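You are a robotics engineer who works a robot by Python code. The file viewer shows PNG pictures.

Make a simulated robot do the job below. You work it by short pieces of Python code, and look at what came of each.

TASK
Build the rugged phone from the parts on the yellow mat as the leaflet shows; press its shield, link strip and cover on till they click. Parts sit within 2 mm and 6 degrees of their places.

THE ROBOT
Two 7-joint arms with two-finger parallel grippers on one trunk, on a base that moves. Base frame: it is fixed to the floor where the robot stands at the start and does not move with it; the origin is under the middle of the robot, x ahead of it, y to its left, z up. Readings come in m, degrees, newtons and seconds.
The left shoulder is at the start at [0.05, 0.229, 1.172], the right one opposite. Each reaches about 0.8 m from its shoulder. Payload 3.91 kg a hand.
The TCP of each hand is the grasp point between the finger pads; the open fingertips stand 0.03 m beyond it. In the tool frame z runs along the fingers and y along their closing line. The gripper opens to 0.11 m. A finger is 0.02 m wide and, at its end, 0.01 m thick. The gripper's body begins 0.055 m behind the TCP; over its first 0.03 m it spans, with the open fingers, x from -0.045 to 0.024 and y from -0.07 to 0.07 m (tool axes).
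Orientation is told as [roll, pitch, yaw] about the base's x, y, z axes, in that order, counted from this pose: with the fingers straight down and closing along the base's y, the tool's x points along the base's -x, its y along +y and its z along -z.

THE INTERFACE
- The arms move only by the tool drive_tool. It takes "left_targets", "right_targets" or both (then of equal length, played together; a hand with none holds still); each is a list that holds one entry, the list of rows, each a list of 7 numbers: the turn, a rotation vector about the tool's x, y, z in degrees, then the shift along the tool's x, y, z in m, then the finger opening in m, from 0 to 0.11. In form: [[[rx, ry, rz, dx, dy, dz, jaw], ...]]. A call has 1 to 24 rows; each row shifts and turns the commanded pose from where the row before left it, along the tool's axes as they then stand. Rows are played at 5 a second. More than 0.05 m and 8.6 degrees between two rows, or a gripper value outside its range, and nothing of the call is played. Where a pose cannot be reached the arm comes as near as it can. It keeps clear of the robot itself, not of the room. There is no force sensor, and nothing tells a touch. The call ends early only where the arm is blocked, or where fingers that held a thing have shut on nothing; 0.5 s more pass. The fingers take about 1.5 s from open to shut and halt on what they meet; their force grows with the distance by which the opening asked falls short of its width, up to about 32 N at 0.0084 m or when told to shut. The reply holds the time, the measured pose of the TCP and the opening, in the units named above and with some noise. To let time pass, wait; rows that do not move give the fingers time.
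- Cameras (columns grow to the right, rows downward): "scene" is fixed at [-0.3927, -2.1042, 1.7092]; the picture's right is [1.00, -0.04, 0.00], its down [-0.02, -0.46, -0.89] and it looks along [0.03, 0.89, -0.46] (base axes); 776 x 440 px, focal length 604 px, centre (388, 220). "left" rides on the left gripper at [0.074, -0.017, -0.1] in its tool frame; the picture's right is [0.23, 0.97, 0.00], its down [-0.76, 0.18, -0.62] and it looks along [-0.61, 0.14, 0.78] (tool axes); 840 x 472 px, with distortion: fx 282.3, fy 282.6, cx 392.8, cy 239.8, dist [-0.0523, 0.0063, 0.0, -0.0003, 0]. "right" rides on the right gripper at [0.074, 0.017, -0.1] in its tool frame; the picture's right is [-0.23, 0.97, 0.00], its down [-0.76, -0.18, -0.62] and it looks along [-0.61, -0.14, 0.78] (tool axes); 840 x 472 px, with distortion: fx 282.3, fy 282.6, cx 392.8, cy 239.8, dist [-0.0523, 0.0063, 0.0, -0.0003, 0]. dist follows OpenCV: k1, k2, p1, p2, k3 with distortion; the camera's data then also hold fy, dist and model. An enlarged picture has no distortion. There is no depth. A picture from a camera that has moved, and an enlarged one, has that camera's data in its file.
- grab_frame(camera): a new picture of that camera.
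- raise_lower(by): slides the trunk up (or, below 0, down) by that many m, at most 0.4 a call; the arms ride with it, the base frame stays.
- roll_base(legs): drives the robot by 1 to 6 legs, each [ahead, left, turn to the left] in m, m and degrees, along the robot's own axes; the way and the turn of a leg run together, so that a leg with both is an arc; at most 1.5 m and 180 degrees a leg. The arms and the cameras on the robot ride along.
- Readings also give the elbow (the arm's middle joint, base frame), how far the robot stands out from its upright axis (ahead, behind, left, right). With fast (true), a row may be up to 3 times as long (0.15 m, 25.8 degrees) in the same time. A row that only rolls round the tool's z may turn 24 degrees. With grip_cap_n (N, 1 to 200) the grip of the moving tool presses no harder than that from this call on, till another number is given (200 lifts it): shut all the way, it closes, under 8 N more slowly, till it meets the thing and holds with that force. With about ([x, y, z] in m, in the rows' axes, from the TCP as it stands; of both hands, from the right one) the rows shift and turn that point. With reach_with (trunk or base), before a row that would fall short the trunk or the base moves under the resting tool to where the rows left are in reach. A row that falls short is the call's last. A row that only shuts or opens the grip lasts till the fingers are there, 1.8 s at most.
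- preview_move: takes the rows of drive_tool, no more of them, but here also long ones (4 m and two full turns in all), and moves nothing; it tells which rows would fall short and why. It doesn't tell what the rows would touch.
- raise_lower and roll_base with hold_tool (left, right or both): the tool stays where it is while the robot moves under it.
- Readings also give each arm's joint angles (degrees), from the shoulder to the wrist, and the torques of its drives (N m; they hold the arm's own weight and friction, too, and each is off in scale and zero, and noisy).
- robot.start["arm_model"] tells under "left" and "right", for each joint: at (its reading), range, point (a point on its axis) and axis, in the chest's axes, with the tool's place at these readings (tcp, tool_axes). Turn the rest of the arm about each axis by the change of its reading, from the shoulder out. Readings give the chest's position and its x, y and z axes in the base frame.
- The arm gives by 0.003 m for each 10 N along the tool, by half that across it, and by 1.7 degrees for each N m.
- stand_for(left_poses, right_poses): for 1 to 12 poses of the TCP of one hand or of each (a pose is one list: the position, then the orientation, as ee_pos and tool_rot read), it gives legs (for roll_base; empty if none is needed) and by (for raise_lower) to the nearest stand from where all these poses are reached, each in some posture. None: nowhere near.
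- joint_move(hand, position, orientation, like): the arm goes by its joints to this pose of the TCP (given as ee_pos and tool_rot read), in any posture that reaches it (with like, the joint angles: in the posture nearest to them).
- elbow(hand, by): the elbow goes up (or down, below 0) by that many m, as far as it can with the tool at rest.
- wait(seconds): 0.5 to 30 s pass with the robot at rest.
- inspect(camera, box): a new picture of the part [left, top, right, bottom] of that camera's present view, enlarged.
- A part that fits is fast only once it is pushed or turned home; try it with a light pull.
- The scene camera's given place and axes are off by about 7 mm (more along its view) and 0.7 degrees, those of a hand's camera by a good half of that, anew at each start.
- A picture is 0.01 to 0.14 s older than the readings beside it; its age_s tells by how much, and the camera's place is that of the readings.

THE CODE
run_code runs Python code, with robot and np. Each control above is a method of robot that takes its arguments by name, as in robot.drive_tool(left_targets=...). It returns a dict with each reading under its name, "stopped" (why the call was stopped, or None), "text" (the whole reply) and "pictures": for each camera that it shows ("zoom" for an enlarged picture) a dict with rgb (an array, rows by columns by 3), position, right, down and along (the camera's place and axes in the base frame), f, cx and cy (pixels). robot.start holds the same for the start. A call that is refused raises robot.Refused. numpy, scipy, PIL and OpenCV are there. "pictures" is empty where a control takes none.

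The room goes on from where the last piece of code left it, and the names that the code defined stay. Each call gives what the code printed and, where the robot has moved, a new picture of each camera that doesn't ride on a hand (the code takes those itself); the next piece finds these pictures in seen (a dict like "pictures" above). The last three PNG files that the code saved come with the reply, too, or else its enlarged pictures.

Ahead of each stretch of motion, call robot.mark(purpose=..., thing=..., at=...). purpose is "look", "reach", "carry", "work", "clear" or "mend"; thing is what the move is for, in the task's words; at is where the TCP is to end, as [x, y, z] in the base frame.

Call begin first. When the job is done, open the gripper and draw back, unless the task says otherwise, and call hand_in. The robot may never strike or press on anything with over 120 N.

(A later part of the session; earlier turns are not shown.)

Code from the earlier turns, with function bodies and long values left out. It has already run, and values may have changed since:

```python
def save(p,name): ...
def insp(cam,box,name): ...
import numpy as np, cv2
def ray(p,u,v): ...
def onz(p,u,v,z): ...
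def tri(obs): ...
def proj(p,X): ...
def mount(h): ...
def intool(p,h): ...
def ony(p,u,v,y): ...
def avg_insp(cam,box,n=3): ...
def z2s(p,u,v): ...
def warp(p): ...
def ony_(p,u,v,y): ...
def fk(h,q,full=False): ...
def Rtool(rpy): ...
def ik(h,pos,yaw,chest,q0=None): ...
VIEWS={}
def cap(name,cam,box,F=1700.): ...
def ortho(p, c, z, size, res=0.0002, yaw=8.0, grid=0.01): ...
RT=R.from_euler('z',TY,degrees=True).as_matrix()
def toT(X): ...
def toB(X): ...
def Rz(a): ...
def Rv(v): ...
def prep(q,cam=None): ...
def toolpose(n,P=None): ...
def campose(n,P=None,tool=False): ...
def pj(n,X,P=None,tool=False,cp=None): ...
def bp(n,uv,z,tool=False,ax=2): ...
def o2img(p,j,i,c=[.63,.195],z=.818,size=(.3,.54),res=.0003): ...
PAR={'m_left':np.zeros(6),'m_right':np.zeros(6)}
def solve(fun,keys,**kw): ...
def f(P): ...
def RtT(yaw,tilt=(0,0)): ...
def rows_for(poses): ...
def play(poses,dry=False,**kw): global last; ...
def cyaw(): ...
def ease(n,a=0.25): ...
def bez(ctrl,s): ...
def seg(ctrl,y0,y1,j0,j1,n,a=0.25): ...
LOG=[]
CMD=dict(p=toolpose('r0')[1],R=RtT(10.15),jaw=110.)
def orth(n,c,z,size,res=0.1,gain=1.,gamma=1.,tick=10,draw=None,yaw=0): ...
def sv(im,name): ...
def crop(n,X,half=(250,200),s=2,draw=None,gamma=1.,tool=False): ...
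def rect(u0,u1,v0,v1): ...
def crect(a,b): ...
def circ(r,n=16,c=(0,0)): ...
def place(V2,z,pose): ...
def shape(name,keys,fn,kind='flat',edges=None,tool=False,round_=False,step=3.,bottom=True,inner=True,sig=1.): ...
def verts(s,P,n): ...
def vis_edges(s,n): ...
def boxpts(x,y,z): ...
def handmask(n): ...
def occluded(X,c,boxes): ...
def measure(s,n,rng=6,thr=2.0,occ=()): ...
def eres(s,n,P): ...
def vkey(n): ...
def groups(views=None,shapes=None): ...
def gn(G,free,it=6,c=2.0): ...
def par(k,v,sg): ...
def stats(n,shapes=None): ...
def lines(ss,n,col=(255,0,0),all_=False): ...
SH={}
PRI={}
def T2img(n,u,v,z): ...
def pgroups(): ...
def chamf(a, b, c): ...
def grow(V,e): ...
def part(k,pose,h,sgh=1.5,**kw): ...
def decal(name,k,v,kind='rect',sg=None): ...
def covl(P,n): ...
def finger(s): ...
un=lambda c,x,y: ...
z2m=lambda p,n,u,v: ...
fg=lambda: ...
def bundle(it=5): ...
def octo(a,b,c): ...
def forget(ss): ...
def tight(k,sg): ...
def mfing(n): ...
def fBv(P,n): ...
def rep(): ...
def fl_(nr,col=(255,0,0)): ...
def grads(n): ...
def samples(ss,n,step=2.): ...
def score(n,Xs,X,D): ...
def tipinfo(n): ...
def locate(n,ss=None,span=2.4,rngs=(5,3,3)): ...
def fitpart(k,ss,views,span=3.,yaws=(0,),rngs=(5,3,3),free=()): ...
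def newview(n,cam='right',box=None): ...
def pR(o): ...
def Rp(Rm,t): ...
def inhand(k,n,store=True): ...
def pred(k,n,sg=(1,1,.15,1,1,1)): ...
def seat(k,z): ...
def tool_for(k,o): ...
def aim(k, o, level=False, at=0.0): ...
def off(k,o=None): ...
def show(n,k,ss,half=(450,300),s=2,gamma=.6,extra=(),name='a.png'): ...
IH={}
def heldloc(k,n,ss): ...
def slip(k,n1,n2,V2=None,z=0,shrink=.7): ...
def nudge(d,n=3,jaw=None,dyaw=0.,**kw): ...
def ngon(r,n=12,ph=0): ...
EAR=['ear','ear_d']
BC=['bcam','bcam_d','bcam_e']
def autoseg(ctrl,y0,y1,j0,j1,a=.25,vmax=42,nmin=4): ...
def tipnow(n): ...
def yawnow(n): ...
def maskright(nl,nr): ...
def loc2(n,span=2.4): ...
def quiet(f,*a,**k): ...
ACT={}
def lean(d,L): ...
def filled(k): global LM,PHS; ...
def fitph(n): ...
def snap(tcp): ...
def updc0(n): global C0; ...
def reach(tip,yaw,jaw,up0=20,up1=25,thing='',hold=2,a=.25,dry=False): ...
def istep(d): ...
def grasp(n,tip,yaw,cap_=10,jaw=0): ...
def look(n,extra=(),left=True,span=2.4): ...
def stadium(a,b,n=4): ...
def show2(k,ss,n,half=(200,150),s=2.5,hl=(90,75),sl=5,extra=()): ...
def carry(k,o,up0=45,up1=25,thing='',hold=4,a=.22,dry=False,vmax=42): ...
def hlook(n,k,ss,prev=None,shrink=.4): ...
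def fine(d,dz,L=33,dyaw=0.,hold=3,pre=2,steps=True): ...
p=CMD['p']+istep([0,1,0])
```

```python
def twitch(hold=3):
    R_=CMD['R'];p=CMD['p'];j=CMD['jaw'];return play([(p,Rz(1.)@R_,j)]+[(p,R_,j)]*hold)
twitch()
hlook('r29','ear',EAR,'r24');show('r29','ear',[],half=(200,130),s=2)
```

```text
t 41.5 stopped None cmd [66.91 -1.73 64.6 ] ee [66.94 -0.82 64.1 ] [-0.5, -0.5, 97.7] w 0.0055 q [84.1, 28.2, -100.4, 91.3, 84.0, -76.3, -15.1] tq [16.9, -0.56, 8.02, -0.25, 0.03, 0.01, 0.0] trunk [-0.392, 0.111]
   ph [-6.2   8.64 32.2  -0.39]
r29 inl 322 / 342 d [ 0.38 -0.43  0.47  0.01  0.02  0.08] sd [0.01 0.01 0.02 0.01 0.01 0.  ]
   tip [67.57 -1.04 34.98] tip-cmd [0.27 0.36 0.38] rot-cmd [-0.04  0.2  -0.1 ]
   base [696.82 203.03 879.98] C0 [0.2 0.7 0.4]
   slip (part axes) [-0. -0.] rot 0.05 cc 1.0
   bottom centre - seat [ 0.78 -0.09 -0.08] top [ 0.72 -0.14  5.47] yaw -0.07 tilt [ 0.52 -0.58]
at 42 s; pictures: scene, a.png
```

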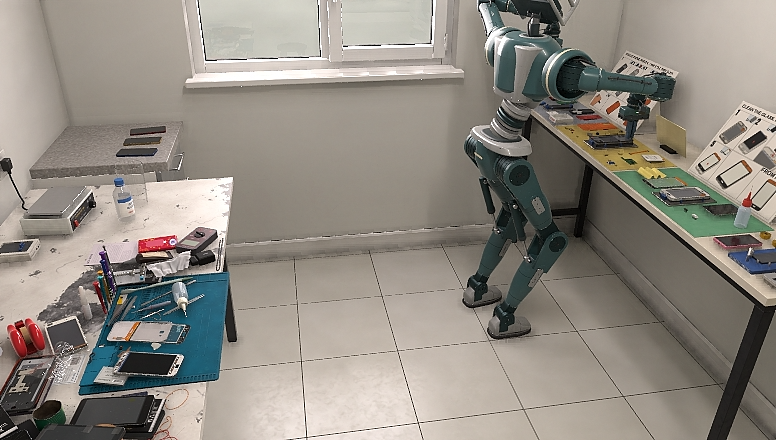

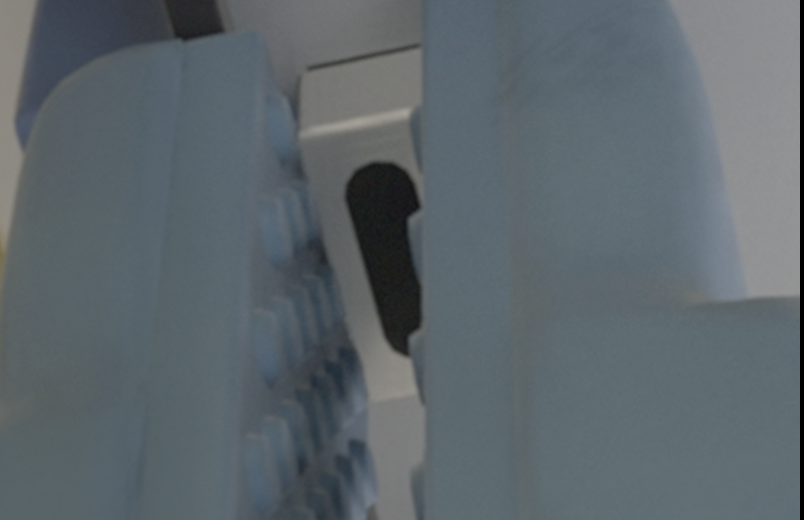

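```python
for n in('r21','r22','r23','r24','r25','r26','r27','r28','r29'): ACT[n]=toolpose(n)
use=['r3','r5','r9','r11','r13','r16','r17','r21','r23','r24','r25','r26','r29']
for L in range(-40,260,10):
    W=np.array([toB(ACT[n][1]-L*ACT[n][0][:,2])*1000 for n in use]);z=np.exp(2j*np.pi*W).mean(0)
    print(L,np.abs(z),end=' | ')
print()
for n in ['r2','r3','r4','r5','r6','r7','r8','r9','r10','r11','r12','r13','r15','r16','r17','r18','r19','r20','r21','r22','r23','r24','r25','r26','r27','r29']:
    Rt,t=ACT[n];c=VIEWS[n]['cmd'];q=[l[1]['right_joint angles'] for l in LOG if np.allclose(l[0]['p'],c['p']) and np.allclose(l[0]['R'],c['R'])][-1]
    print(n,toB(t)*1000,toB(t-190*Rt[:,2])*1000,(toB(t-190*Rt[:,2])-toB(c['p']-190*c['R'][:,2]))*1000,q)
sv(np.zeros((10,10,3),np.uint8),'a.png')
```

```text
-40 [0.48 0.34 0.76] | -30 [0.52 0.23 0.76] | -20 [0.53 0.23 0.76] | -10 [0.5  0.35 0.76] | 0 [0.45 0.45 0.76] | 10 [0.37 0.46 0.76] | 20 [0.29 0.37 0.76] | 30 [0.23 0.22 0.76] | 40 [0.23 0.05 0.76] | 50 [0.28 0.14 0.76] | 60 [0.35 0.24 0.76] | 70 [0.41 0.26 0.76] | 80 [0.45 0.2  0.76] | 90 [0.45 0.13 0.76] | 100 [0.43 0.15 0.76] | 110 [0.39 0.23 0.76] | 120 [0.34 0.29 0.76] | 130 [0.28 0.29 0.76] | 140 [0.24 0.26 0.76] | 150 [0.23 0.21 0.75] | 160 [0.23 0.18 0.75] | 170 [0.25 0.15 0.75] | 180 [0.25 0.11 0.75] | 190 [0.24 0.06 0.75] | 200 [0.22 0.08 0.75] | 210 [0.2  0.13 0.75] | 220 [0.18 0.15 0.75] | 230 [0.19 0.13 0.75] | 240 [0.21 0.09 0.75] | 250 [0.23 0.14 0.75] | 
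r2 [688.11 301.96 869.73] [ 688.58  302.18 1059.73] [-0.82  0.84 -0.5 ] [83.4, 9.3, -101.2, 72.7, 87.5, -76.5, -15.1]
r3 [688.23 302.53 870.07] [ 688.79  302.74 1060.07] [-0.61  1.41 -0.17] [83.4, 9.3, -101.2, 72.7, 87.5, -76.5, -15.1]
r4 [617.98 290.4  856.97] [ 618.31  289.87 1046.97] [-0.1   0.07  0.92] [82.5, 12.1, -103.3, 89.0, 82.7, -74.9, 14.0]
r5 [617.86 290.35 855.94] [ 618.03  289.88 1045.94] [-0.21  0.3   0.99] [82.3, 12.1, -103.4, 89.0, 82.5, -74.9, 14.0]
r6 [563.68 174.05 883.17] [ 563.87  173.91 1073.17] [-0.43 -0.07  0.37] [89.4, 31.6, -109.4, 120.2, 79.2, -73.2, -79.5]
r7 [564.58 174.93 880.51] [ 564.75  174.77 1070.51] [0.24 0.37 1.08] [89.0, 31.4, -109.6, 119.7, 78.9, -73.0, -79.7]
r8 [563.84 174.76 879.86] [ 563.92  174.84 1069.86] [0.23 1.   0.43] [89.0, 31.3, -109.6, 119.8, 78.8, -73.1, -79.4]
r9 [563.69 174.83 879.89] [ 563.81  175.09 1069.89] [0.11 1.24 0.46] [89.0, 31.3, -109.6, 119.8, 78.8, -73.1, -79.4]
r10 [507.8  343.98 861.78] [ 508.4   344.73 1051.78] [-0.05  1.96  0.98] [82.7, -1.7, -104.7, 92.9, 82.0, -76.1, -53.3]
r11 [508.54 343.88 861.1 ] [ 509.1   344.63 1051.1 ] [0.2  2.21 0.91] [83.4, -1.9, -105.6, 92.7, 82.6, -75.2, -57.8]
r12 [551.95 221.   881.28] [ 552.43  221.6  1071.28] [-0.22  1.34  0.77] [88.5, 22.2, -107.4, 114.3, 81.2, -74.4, -60.9]
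r13 [552.92 221.09 879.85] [ 553.43  221.65 1069.85] [0.73 1.36 0.89] [88.3, 22.3, -107.5, 114.0, 81.1, -74.3, -61.1]
r15 [552.02 220.92 879.84] [ 552.44  221.37 1069.84] [0.27 0.9  1.08] [88.3, 22.2, -107.5, 114.2, 81.0, -74.2, -62.3]
r16 [551.91 220.94 879.89] [ 552.45  221.34 1069.89] [0.28 0.87 0.43] [88.2, 22.3, -107.4, 114.2, 81.0, -74.3, -61.0]
r17 [552.02 221.9  880.94] [ 552.54  222.32 1070.94] [0.2  1.57 1.18] [88.4, 22.1, -107.3, 114.1, 81.2, -74.4, -62.0]
r18 [551.85 220.97 879.93] [ 552.4   221.36 1069.93] [0.01 0.9  0.82] [88.2, 22.3, -107.4, 114.2, 81.0, -74.3, -61.0]
r19 [551.54 221.25 880.4 ] [ 550.45  218.38 1070.37] [-1.05  0.96  0.29] [88.2, 22.8, -107.4, 115.1, 79.9, -73.8, -60.4]
r20 [551.7  220.98 880.85] [ 550.52  218.18 1070.83] [-0.97  0.76  0.74] [88.2, 22.8, -107.4, 115.1, 79.9, -73.8, -60.4]
r21 [551.79 221.   880.9 ] [ 550.79  218.22 1070.88] [-0.71  0.8   0.8 ] [88.2, 22.8, -107.4, 115.1, 79.9, -73.8, -60.4]
r22 [514.99 292.8  862.43] [ 515.37  292.14 1052.43] [ 0.17 -0.86  0.33] [80.2, 8.3, -102.8, 103.8, 76.9, -78.6, 18.4]
r23 [515.01 292.76 862.46] [ 515.38  292.09 1052.45] [ 0.18 -0.91  0.35] [80.2, 8.3, -102.8, 103.8, 76.9, -78.6, 18.4]
r24 [696.2  202.89 881.02] [ 696.43  202.29 1071.02] [-0.07 -0.31  0.42] [84.3, 27.9, -100.4, 90.9, 84.7, -76.9, -15.6]
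r25 [696.17 203.59 879.97] [ 696.36  201.34 1069.96] [0.63 1.12 0.38] [84.1, 28.1, -100.3, 91.0, 84.5, -76.4, -15.6]
r26 [696.03 202.09 879.97] [ 696.18  199.8  1069.96] [0.45 0.58 0.38] [84.1, 28.4, -100.3, 91.2, 84.5, -76.4, -15.6]
r27 [696.76 203.06 879.97] [ 695.26  200.89 1069.95] [0.92 0.68 0.38] [84.1, 28.2, -100.4, 91.3, 84.0, -76.3, -15.1]
r29 [696.82 203.03 879.98] [ 695.3   200.86 1069.96] [0.96 0.65 0.39] [84.1, 28.2, -100.4, 91.3, 84.0, -76.3, -15.1]
at 42 s; pictures: a.png
```

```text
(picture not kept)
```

```python
bx=np.array([1.,0,0])@RT;by=np.array([0,1.,0])@RT
p=CMD['p']-.31*bx;R_=CMD['R']
play([(p-1.3*bx,R_,0)]*2+[(p,R_,0)]*3)
hlook('r30','ear',EAR,'r24');show('r30','ear',[],half=(200,130),s=3)
```

```text
t 42.6 stopped None cmd [66.6  -1.69 64.6 ] ee [66.39 -1.15 64.  ] [-0.5, -0.5, 97.7] w 0.0056 q [84.1, 28.2, -100.4, 91.4, 83.9, -76.4, -15.0] tq [16.58, -0.84, 7.01, -0.53, -0.1, 0.04, 0.01] trunk [-0.392, 0.111]
   ph [-5.89  8.57 32.2  -0.35]
r30 inl 320 / 342 d [ 0.27 -0.23  0.35  0.08  0.02  0.07] sd [0.01 0.01 0.02 0.01 0.01 0.  ]
   tip [66.62 -0.78 34.85] tip-cmd [-0.38  0.58  0.25] rot-cmd [-0.07  0.21 -0.1 ]
   base [695.84 203.17 879.85] C0 [0.11 0.7  0.4 ]
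   slip (part axes) [ 0. -0.] rot 0.04 cc 1.0
   bottom centre - seat [-0.49  0.2  -0.21] top [-0.55  0.15  5.33] yaw -0.11 tilt [ 0.49 -0.57]
at 43 s; pictures: scene, a.png
```

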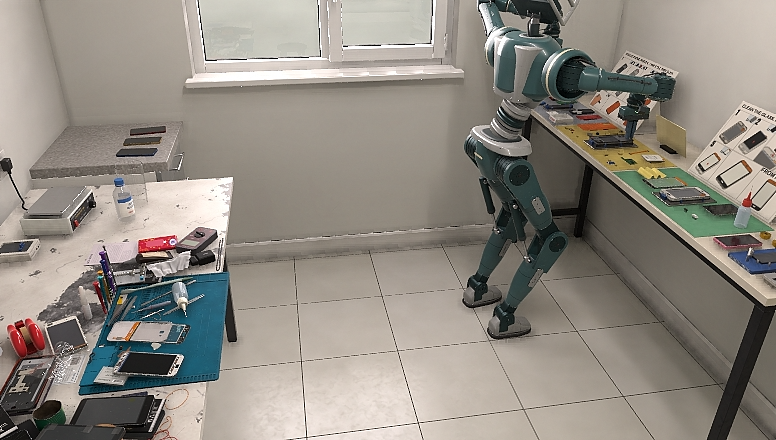

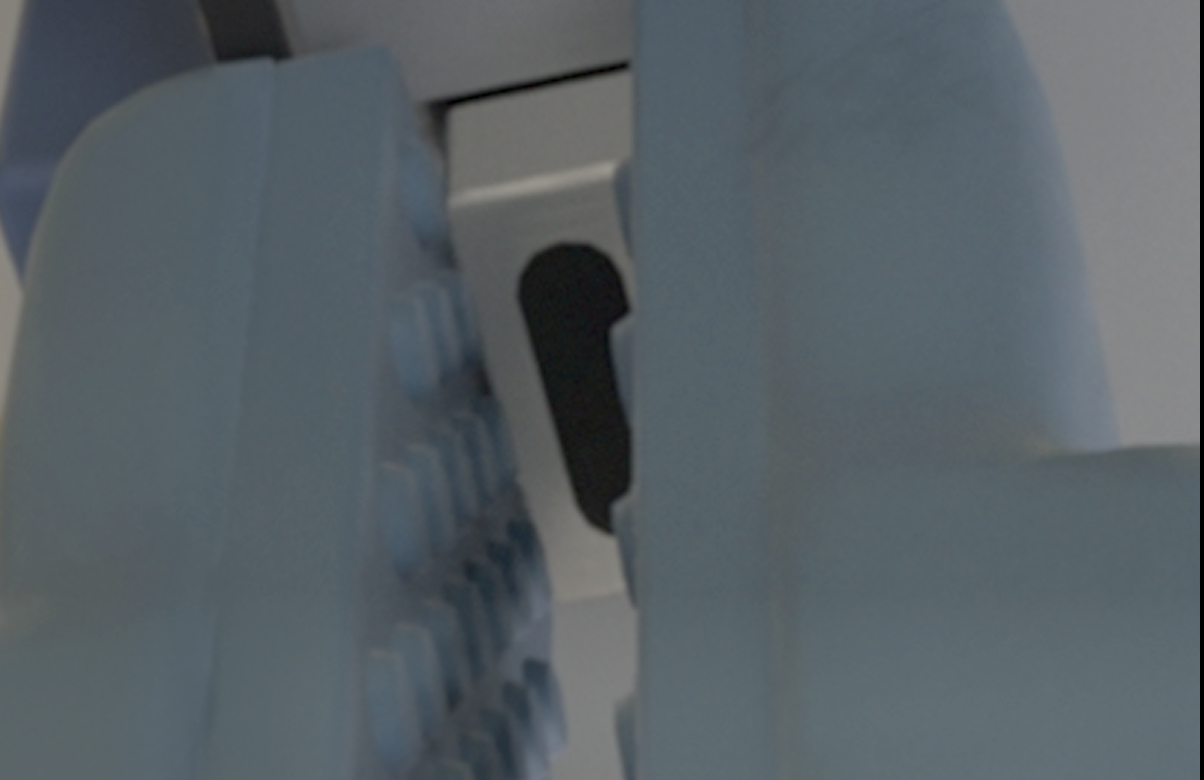

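```python
p0=CMD['p']+[0,0,1.05];p=p0+.42*bx;R_=CMD['R']
play([(p0,R_,0)]+[(p+1.3*bx,R_,0)]*2+[(p,R_,0)]*3)
hlook('r31','ear',EAR,'r24');show('r31','ear',[],half=(200,130),s=3)
```

```text
t 43.9 stopped None cmd [67.02 -1.74 65.65] ee [68.14 -0.89 65.8 ] [-0.6, -0.5, 97.7] w 0.0055 q [84.2, 28.2, -100.2, 91.4, 84.0, -76.5, -15.1] tq [17.01, -0.09, 7.98, -0.34, 0.03, -0.01, -0.02] trunk [-0.392, 0.111]
   ph [-5.75  8.53 32.2  -0.35]
r31 inl 321 / 343 d [-0.53  0.08  0.29  0.1   0.04 -0.08] sd [0.01 0.01 0.02 0.01 0.01 0.  ]
   tip [67.48 -1.01 36.1 ] tip-cmd [0.07 0.4  0.45] rot-cmd [-0.04  0.19 -0.08]
   base [696.72 203.04 881.1 ] C0 [0.11 0.7  0.4 ]
   slip (part axes) [ 0. -0.] rot 0.05 cc 1.0
   bottom centre - seat [0.23 0.01 1.04] top [ 0.18 -0.04  6.59] yaw -0.09 tilt [ 0.52 -0.59]
at 44 s; pictures: scene, a.png
```

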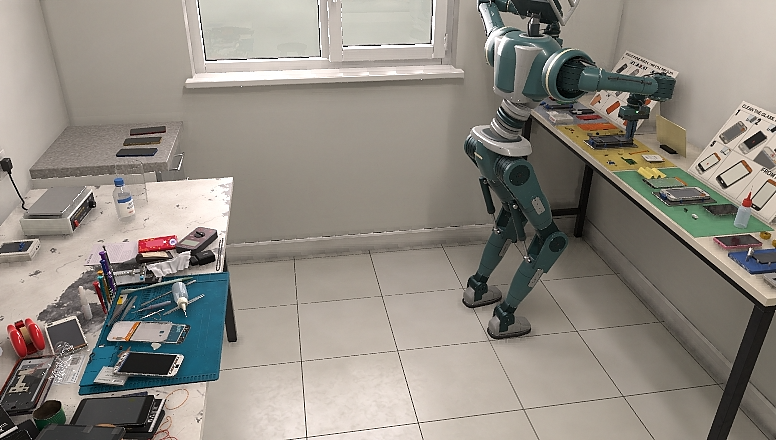

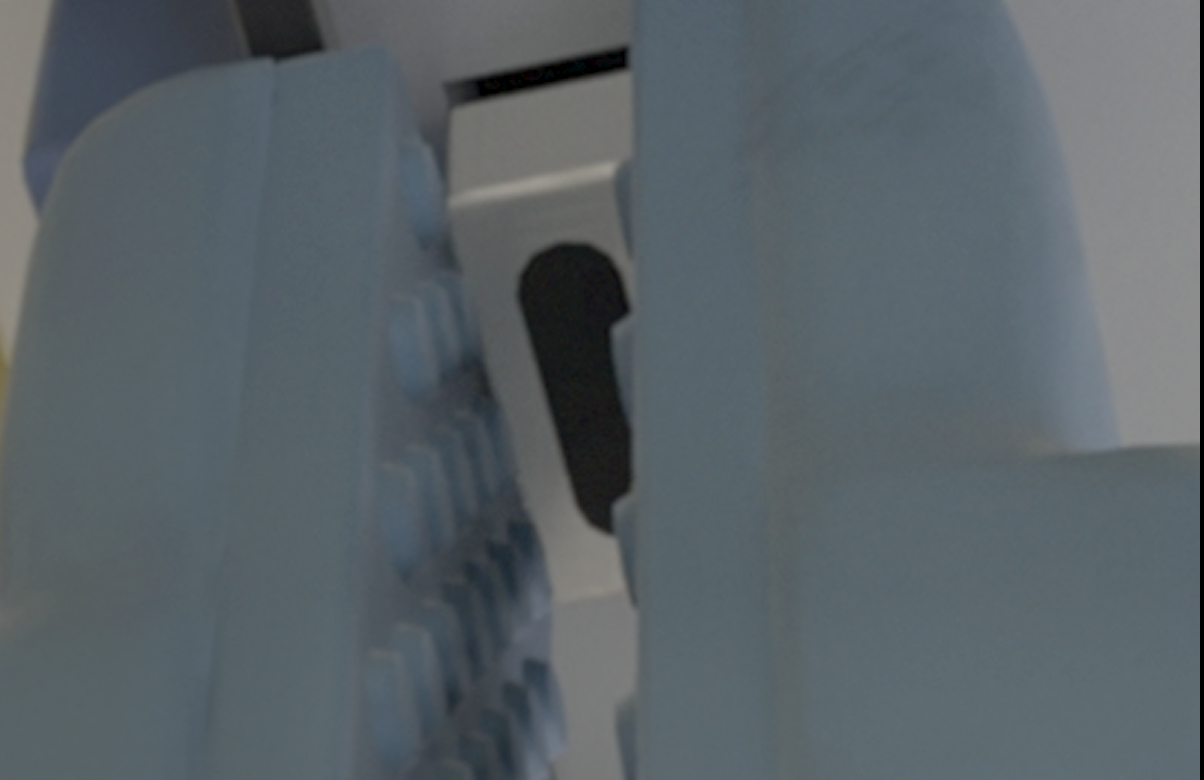

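```python
robot.mark(purpose='clear',thing='earpiece',at=list(toB(CMD['p'])))
play([(CMD['p'],CMD['R'],13)])
C0=np.array([0,-.1,-.1])
def updc0(n):
    a=toB(toolpose(n)[1])*1000;c=toB(VIEWS[n]['cmd']['p'])*1000;print('   base',a,'cmd',c,'act-aim',a-np.round(c+C0))
look('r32');par('o_ear',seat('ear',-.4),[2,2,2,3,5,5]);fitpart('ear',EAR[1:],['r32','l32'],span=1);off('ear')
show2('ear',EAR[1:],'r32')
```

```text
t 44.5 stopped None cmd [67.02 -1.74 65.65] ee [68.13 -0.99 65.8 ] [-0.5, -0.5, 97.7] w 0.0134 q [84.1, 28.3, -100.2, 91.4, 84.0, -76.5, -15.1] tq [17.3, -0.5, 8.04, -0.3, 0.04, 0.0, 0.0] trunk [-0.392, 0.111]
r32 inl 343 / 370 d [-0.54  0.07  0.24  0.1   0.04 -0.08] sd [0.01 0.01 0.01 0.01 0.01 0.  ]
   tip [67.45 -1.07 36.04] tip-cmd [0.04 0.35 0.39] rot-cmd [-0.04  0.21 -0.09]
   base [696.7  202.98 881.04] cmd [696.61 202.6  880.65] act-aim [-0.3   0.98  0.04]
l32 inl 490 / 507 d [-0.64  0.16 -0.03  0.    0.07  0.04] sd [0.05 0.03 0.06 0.01 0.01 0.  ]
ear [67.48  0.06 31.72 -0.46  0.17  1.17] sd [0.01 0.03 0.04 0.28 0.4  1.59] [{'ear_d': (14, 14)}, {'ear_d': (5, 5)}] {}
   bottom centre - seat [ 0.15 -0.03 -6.02] top [ 0.26 -0.05 -0.48] yaw -0.11 tilt [0.17 1.17]
at 45 s; pictures: scene, a.png
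```

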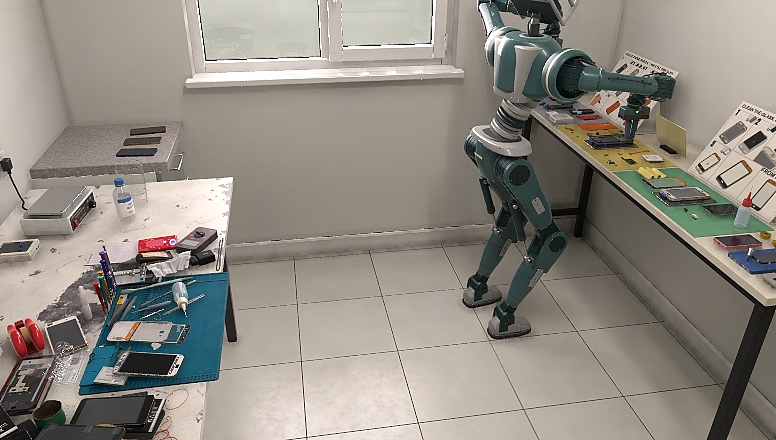

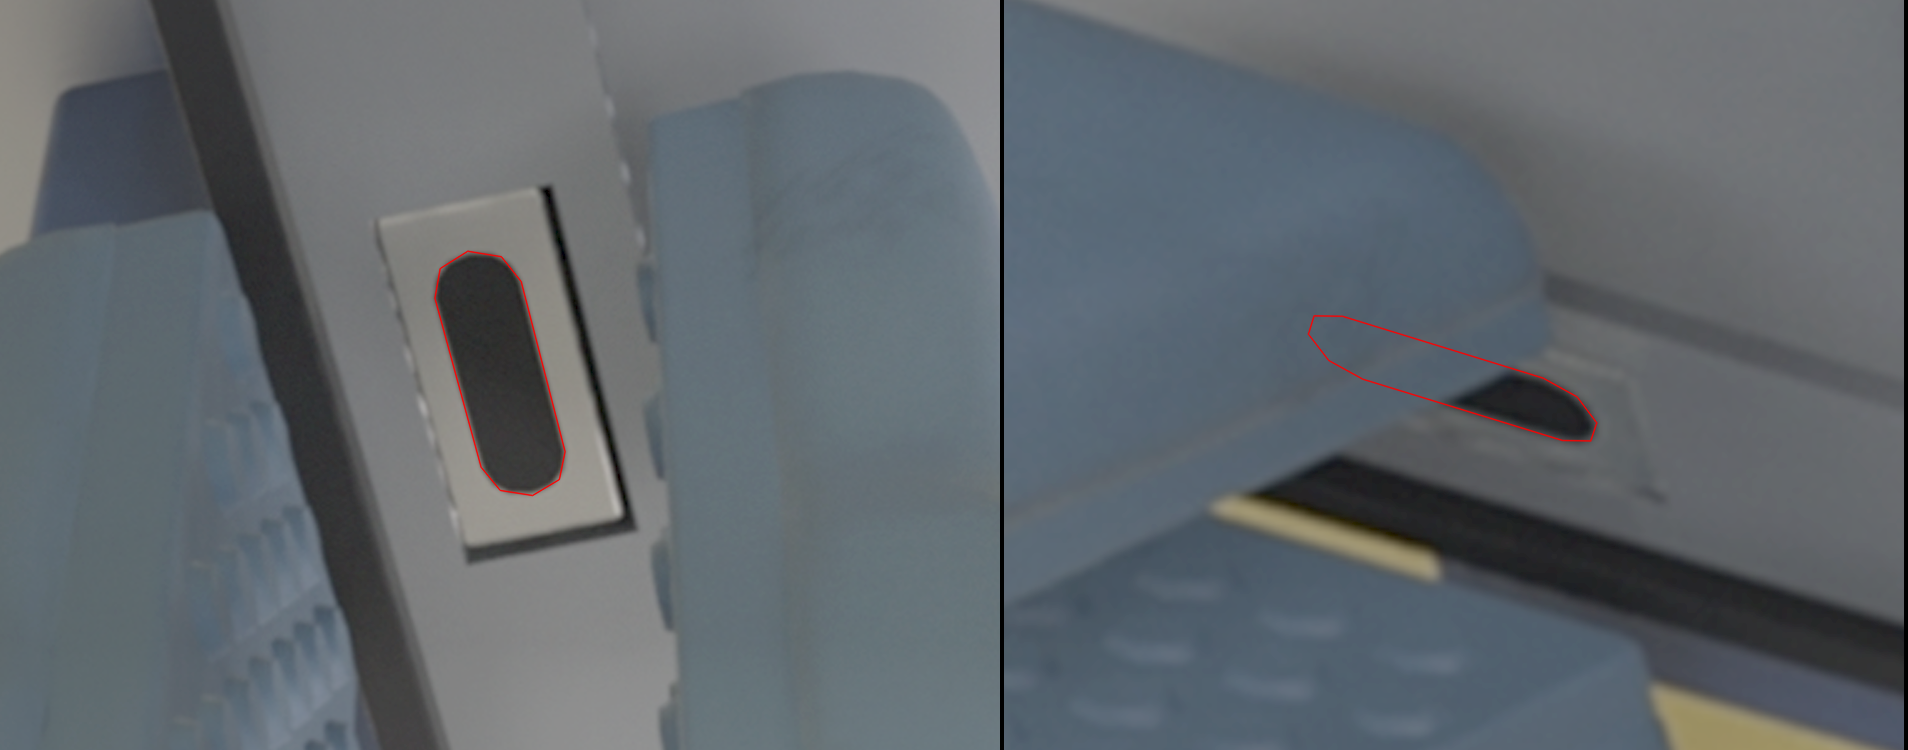

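```python
forget(EAR);filled('ear')
def gc(keep=('r0','r1','l0','l3','r3','r4','r6','r8')):
    ns=[n for n in VIEWS if n not in keep and 'rgb' in VIEWS[n]]
    for n in ns[:-8]:
        VIEWS[n].pop('rgb');VIEWS[n].pop('mask',None)
gc()
o=PAR['o_bcam'].copy();SH['bcam']['sig']=2;SH['bcam']['step']=1.5
reach([o[0],o[1],11.0],o[3]+90,19,up0=25,up1=28,thing='blue camera',hold=2)
look('r33',left=False);par('o_bcam',o,[2,2,.05,2,0,0]);fitpart('bcam',BC,['r33'],span=1);print(o)
show('r33','bcam',BC,half=(300,200),s=2)
```

```text
t 46.6 stopped None cmd [ -0.99 129.5   41.1 ] ee [ -0.58 130.25  40.  ] [0.0, 0.0, 113.7] w 0.0197 q [81.3, 6.2, -101.4, 82.9, 82.7, -76.8, -17.0] tq [16.98, -1.79, 7.96, 0.08, 0.05, -0.06, 0.04] trunk [-0.392, 0.111]
r33 inl 87 / 88 d [-0.16 -0.16  0.68 -0.02  0.03  0.01] sd [0.02 0.01 0.01 0.01 0.01 0.  ]
   tip [ -0.45 130.33  11.52] tip-cmd [0.53 0.83 0.42] rot-cmd [ 0.04 -0.01 -0.23]
   base [611.41 323.98 856.52] cmd [611.  323.1 856.1] act-aim [0.41 0.98 0.52]
bcam [ -1.12 129.41  13.95  15.44   0.     0.  ] sd [0.01 0.03 0.05 0.3  0.   0.  ] [{'bcam': (23, 30), 'bcam_d': (12, 12), 'bcam_e': (12, 12)}] {}
[ -1.11 129.38  13.94  15.85   0.     0.  ]
at 47 s; pictures: scene, a.png
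```

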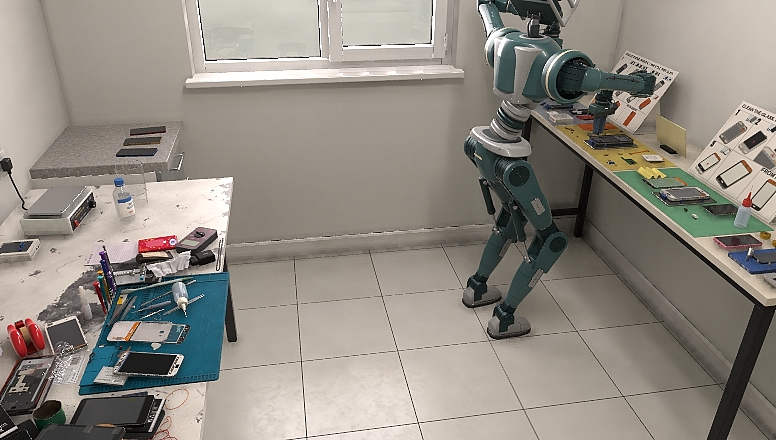

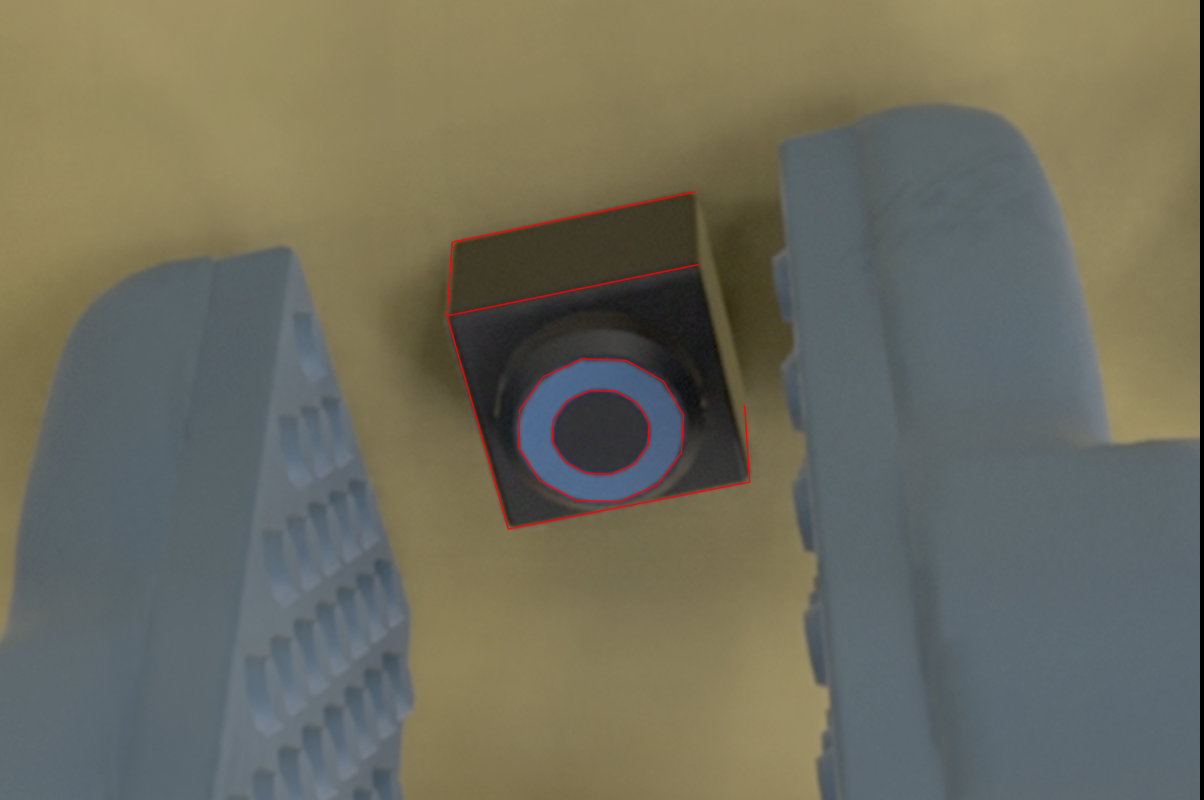

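```python
grasp('r33',[o[0],o[1]+.6,11.5],yawnow('r33'),12)
look('r34');par('o_bcam',o,[2,2,.3,1,1,1]);fitpart('bcam',BC,['r34','l34'],span=.8);inhand('bcam','r34')
show2('bcam',BC,'r34')
```

```text
want [-0.65 -0.35 -0.02] step [-0.99  0.14  0.  ] 0.0
t 48.3 stopped None cmd [ -1.98 129.64  41.1 ] ee [ -1.72 129.3   41.9 ] [0.0, -0.1, 113.5] w 0.0101 q [81.4, 6.3, -101.5, 83.3, 82.7, -76.8, -16.7] tq [17.01, -1.59, 7.88, -0.25, 0.02, -0.02, -0.02] trunk [-0.392, 0.111]
r34 inl 87 / 88 d [-0.04  0.76 -0.23  0.04 -0.01  0.09] sd [0.02 0.01 0.01 0.01 0.01 0.  ]
   tip [ -1.7  129.54  11.63] tip-cmd [ 0.28 -0.1   0.53] rot-cmd [ 0.05 -0.01 -0.24]
   base [610.28 323.01 856.63] cmd [610.  323.1 856.1] act-aim [0.28 0.01 0.63]
l34 inl 371 / 493 d [-0.66  0.16  0.    0.01  0.07  0.04] sd [0.05 0.04 0.06 0.01 0.01 0.  ]
bcam [ -1.61 129.21  14.57  14.85   0.6    1.56] sd [0.02 0.03 0.05 0.54 0.23 0.48] [{'bcam': (14, 15), 'bcam_d': (10, 10), 'bcam_e': (12, 12)}, {'bcam': (6, 6), 'bcam_d': (1, 1)}] {}
   in hand [  0.34   0.    -2.94 -90.77   1.37  -0.96]
at 48 s; pictures: scene, a.png
```

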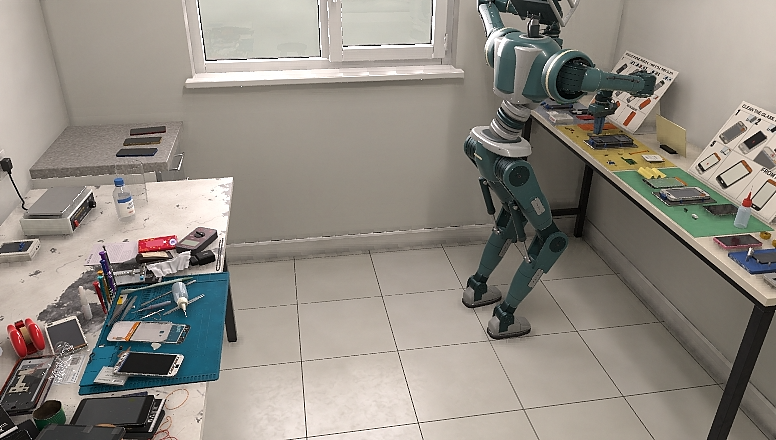

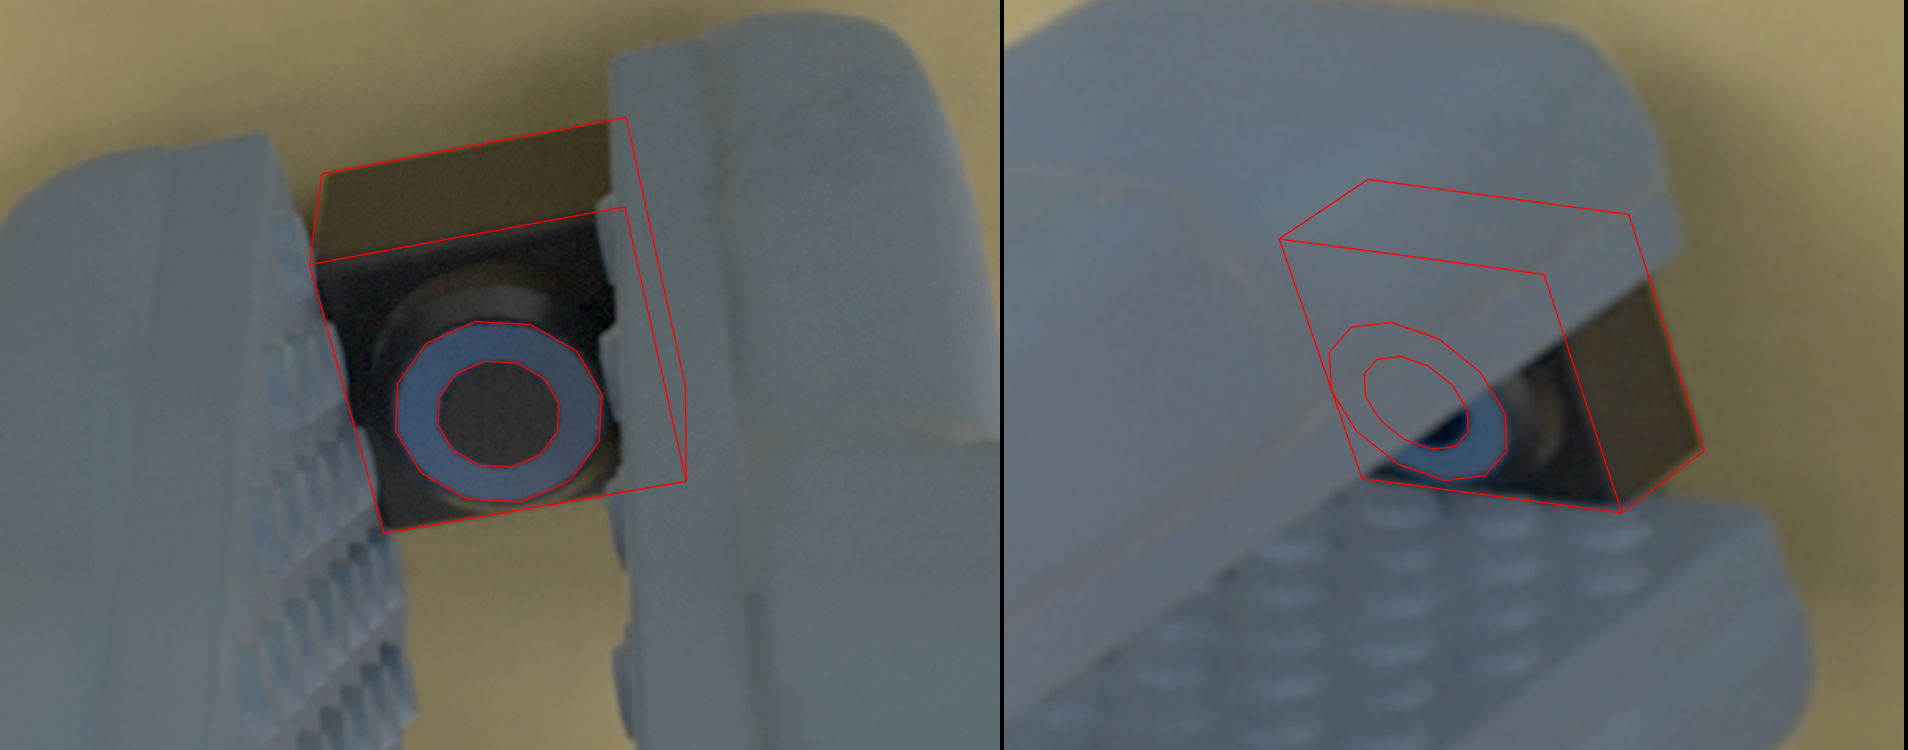

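```python
h=PAR['o_bcam'].copy()
PAR['o_bcam']=o.copy();PRI['o_bcam']=(o.copy(),np.array([1,1,1,1,1e-4,1e-4]));SH['bcam'].update(inner=False,sig=1,sil=True)
fitpart('bcam',BC,['r3','r4','r33','r0','l0','l3'],span=0,free=['h_bcam','bcam_d','bcam_e']);ob=PAR['o_bcam'].copy()
par('o_bcam',h,[2,2,2,5,5,5]);fitpart('bcam',BC,['r34','l34'],span=0);inhand('bcam','r34')
sv([crop('r34',h[:3],(110,110),4,gamma=.4,draw=lines(BC,'r34')),crop('l34',h[:3],(60,60),7,gamma=.4,draw=lines(BC,'l34'))],'a.png')
```

```text
bcam [ -1.13 129.38  14.04  15.76   0.     0.  ] sd [0.01 0.01 0.02 0.09 0.   0.  ] [{'bcam': (21, 30), 'bcam_d': (12, 12), 'bcam_e': (12, 12)}, {'bcam': (26, 27), 'bcam_d': (12, 12), 'bcam_e': (12, 12)}, {'bcam': (21, 30), 'bcam_d': (12, 12), 'bcam_e': (12, 12)}, {'bcam': (30, 30), 'bcam_d': (12, 12), 'bcam_e': (12, 12)}, {'bcam': (29, 30), 'bcam_d': (12, 12), 'bcam_e': (12, 12)}, {'bcam': (30, 30), 'bcam_d': (12, 12), 'bcam_e': (12, 12)}] {'h_bcam': array([ 6.75, -0.12]), 'bcam_d': array([0.03, 0.01, 2.48, 3.47]), 'bcam_e': array([ 0.02, -0.  ,  2.6 ,  2.04])}
bcam [ -1.66 129.18  14.69  14.83   0.45   2.22] sd [0.01 0.02 0.04 0.38 0.17 0.29] [{'bcam': (11, 11), 'bcam_d': (10, 10), 'bcam_e': (12, 12)}, {'bcam': (4, 4), 'bcam_d': (1, 1)}] {}
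   in hand [  0.35   0.05  -3.06 -90.79   2.04  -0.99]
at 48 s; pictures: a.png
```

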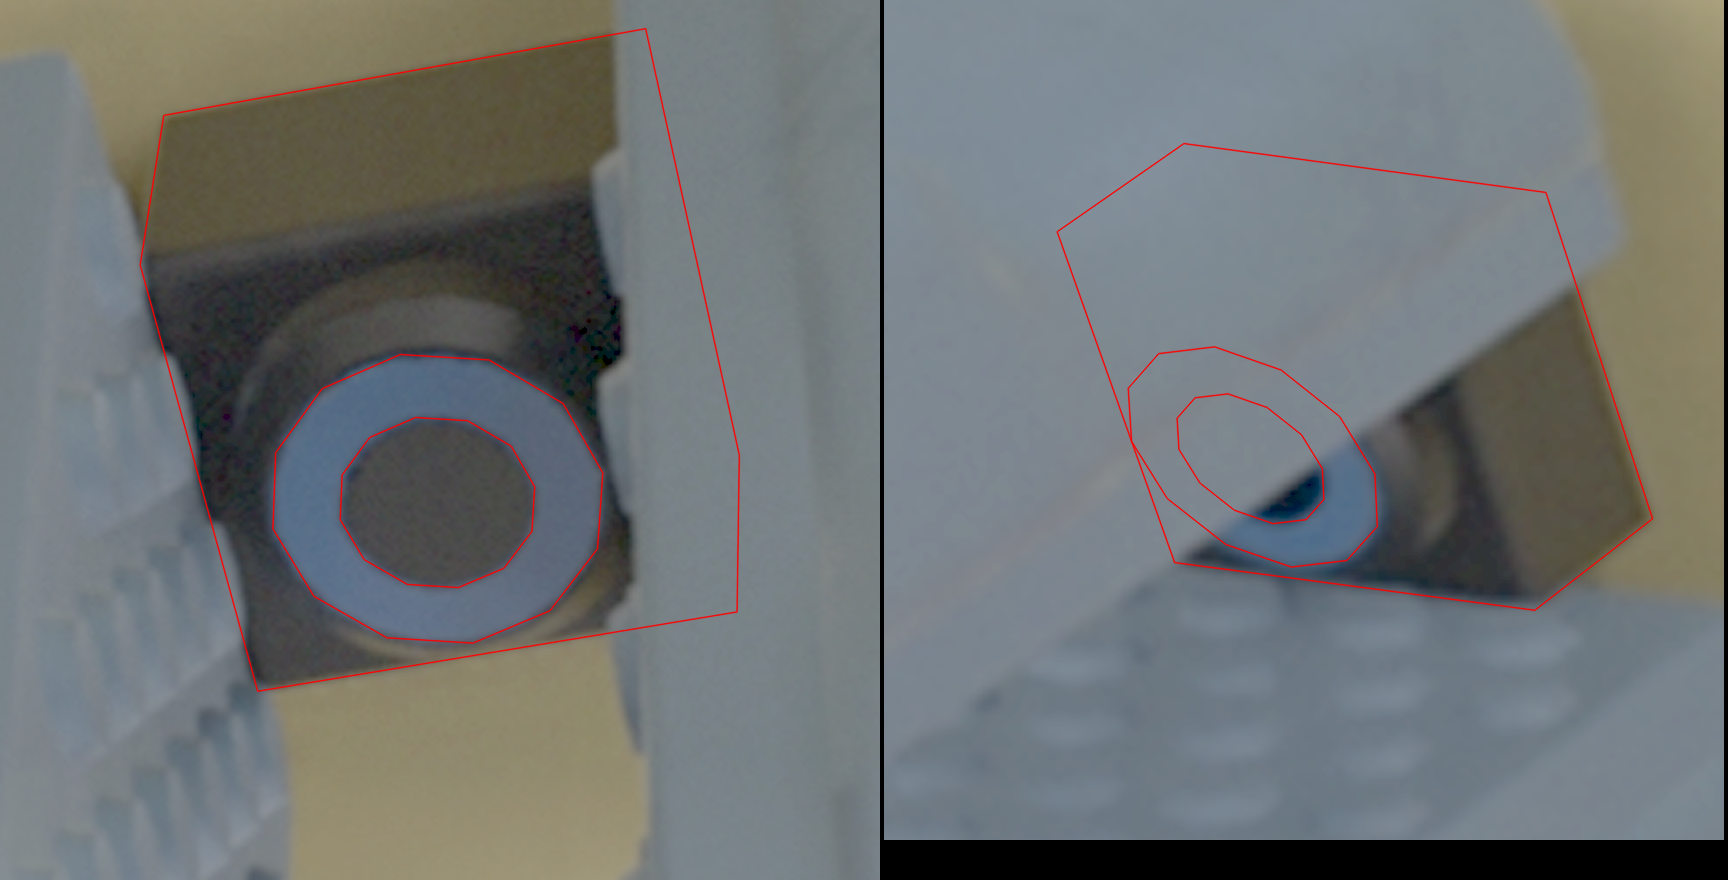

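```python
forget(BC)
def tool_for(k,o):
    Rt=pR(o)@IH[k][0].T;y=np.degrees(np.arctan2(-Rt[1,0],-Rt[0,0]));y=y+360 if y<-120 else y;h=PAR['h_'+k][0]
    return o[:3]-[0,0,h]-RtT(y)@(IH[k][1]+IH[k][0]@[0,0,-h]),y
print(toB(tool_for('bcam',seat('bcam',6.75+1.5))[0])*1000)
carry('bcam',seat('bcam',6.75+1.5),up0=55,up1=20,thing='blue camera',hold=5,vmax=36)
hlook('r35','bcam',BC,'r34');show('r35','bcam',BC,half=(200,150),s=3,extra=['pk_bcam'])
```

```text
[669.59 234.37 882.39]
t 50.8 stopped None cmd [45.05 33.15 67.1 ] ee [44.69 34.92 66.2 ] [-0.1, 0.1, 98.5] w 0.0101 q [83.9, 22.9, -99.8, 91.4, 83.8, -78.1, -10.7] tq [17.5, -1.16, 8.02, -0.2, 0.03, -0.02, 0.0] trunk [-0.392, 0.111]
   ph [-5.72  8.48 32.2  -0.36]
r35 inl 353 / 396 d [-0.25 -0.66 -0.12  0.03  0.05  0.04] sd [0.01 0.01 0.01 0.01 0.01 0.  ]
   tip [45.25 33.9  36.64] tip-cmd [ 0.2   0.75 -0.46] rot-cmd [-0.07 -0.09  0.15]
   base [670.04 234.89 881.64] cmd [670.  234.1 882.1] act-aim [ 0.04  0.89 -0.36]
   slip (part axes) [ 0.01 -0.  ] rot 0.3 cc 0.96
   bottom centre - seat [0.54 0.47 0.75] top [0.77 0.36 7.49] yaw 0.14 tilt [0.9  1.95]
at 51 s; pictures: scene, a.png
```

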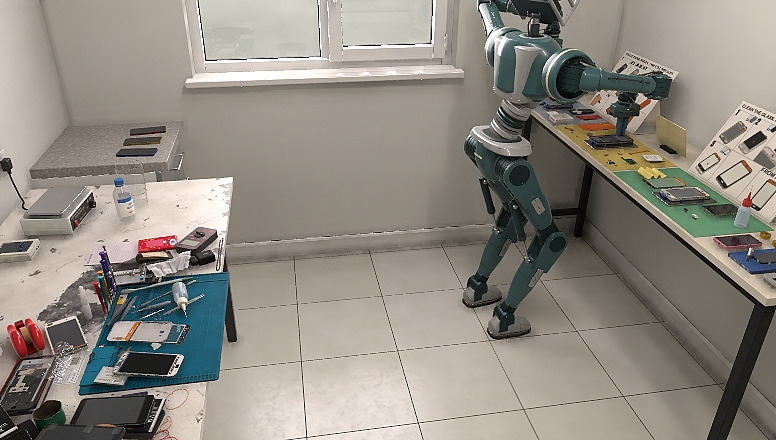

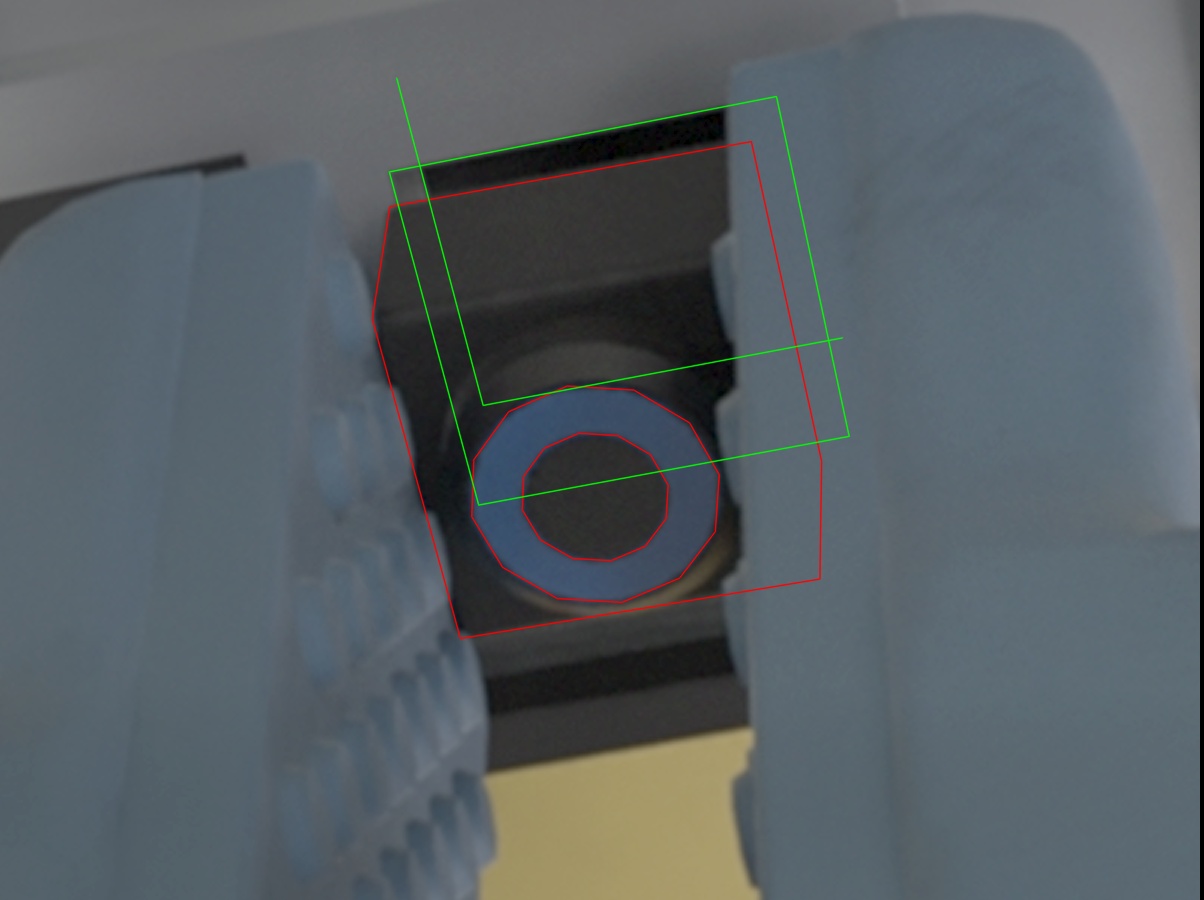

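```python
def steps(seq,hold=1,**kw):
    p=CMD['p'].copy();ps=[]
    for d in seq: p=p+np.array(d,float)@RT;ps.append((p,CMD['R'],CMD['jaw']))
    return play(ps+ps[-1:]*hold,**kw)
steps([(0,0,-1),(0,0,-1)])
hlook('r36','bcam',BC,'r35');show('r36','bcam',[],half=(200,150),s=2)
```

```text
t 51.5 stopped None cmd [45.05 33.15 65.1 ] ee [45.06 34.67 64.9 ] [-0.2, 0.1, 98.5] w 0.0101 q [83.8, 22.8, -99.9, 91.3, 83.7, -78.0, -10.7] tq [16.2, -1.2, 7.26, -0.6, -0.07, 0.07, 0.01] trunk [-0.392, 0.111]
   ph [-5.72  8.48 32.2  -0.36]
r36 inl 357 / 392 d [ 0.13 -0.15  0.2   0.08  0.12  0.05] sd [0.01 0.01 0.01 0.01 0.01 0.  ]
   tip [45.07 34.01 35.59] tip-cmd [0.02 0.86 0.49] rot-cmd [-0.06 -0.12  0.16]
   base [669.84 234.97 880.59] cmd [670.  234.1 880.1] act-aim [-0.16  0.97  0.59]
   slip (part axes) [-0.01 -0.  ] rot -0.1 cc 0.99
   bottom centre - seat [ 0.36  0.58 -0.3 ] top [0.58 0.47 6.44] yaw 0.15 tilt [0.91 1.93]
at 52 s; pictures: scene, a.png
```

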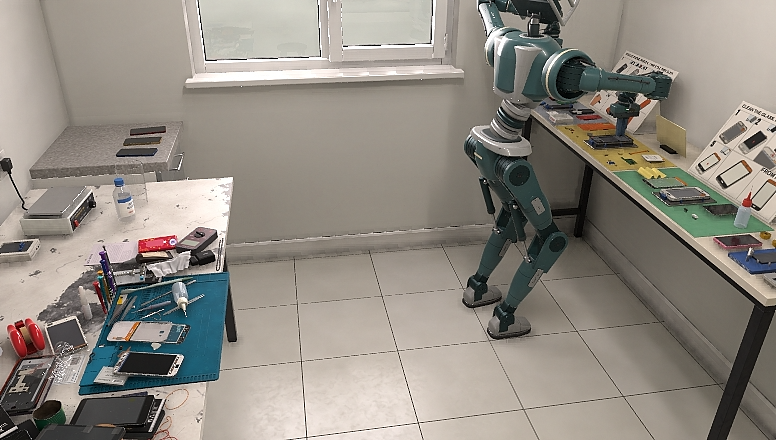

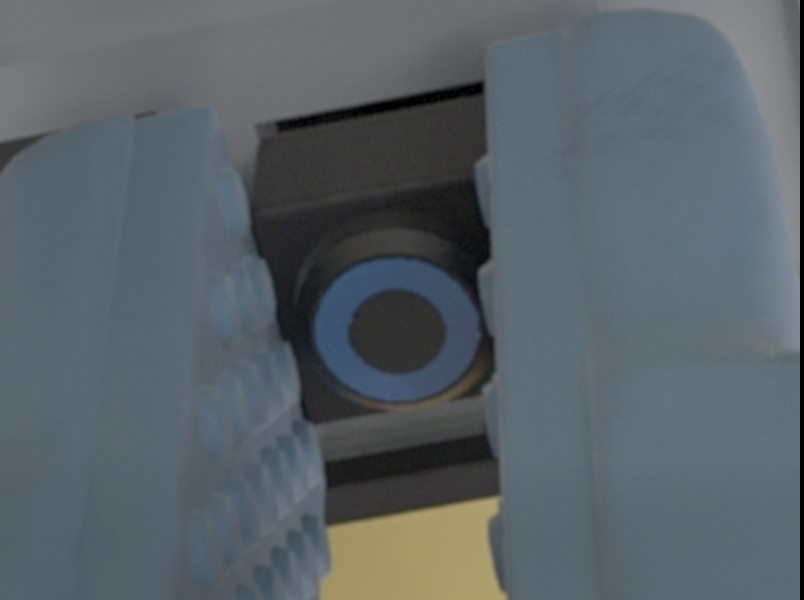

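```python
steps([(0,-1,0)],hold=2)
hlook('r37','bcam',BC,'r35');show('r37','bcam',[],half=(200,150),s=2)
```

```text
t 52.2 stopped None cmd [44.91 32.16 65.1 ] ee [43.79 32.82 62.7 ] [-0.1, 0.1, 98.5] w 0.0101 q [83.7, 23.0, -99.9, 91.5, 83.6, -77.9, -10.7] tq [16.91, -0.28, 8.16, -0.28, 0.04, -0.02, -0.02] trunk [-0.392, 0.111]
   ph [-5.7   8.34 32.2  -0.43]
r37 inl 348 / 390 d [ 0.96  0.32  1.04  0.08  0.06 -0.01] sd [0.01 0.01 0.01 0.01 0.01 0.  ]
   tip [44.87 32.98 34.41] tip-cmd [-0.04  0.82 -0.69] rot-cmd [-0.07 -0.1   0.15]
   base [669.79 233.93 879.41] cmd [670.  233.1 880.1] act-aim [-0.21  0.93 -0.59]
   slip (part axes) [-0.01 -0.  ] rot -0.44 cc 0.97
   bottom centre - seat [ 0.1  -0.26 -1.48] top [ 0.33 -0.36  5.27] yaw 0.22 tilt [0.9  1.95]
at 52 s; pictures: scene, a.png
```

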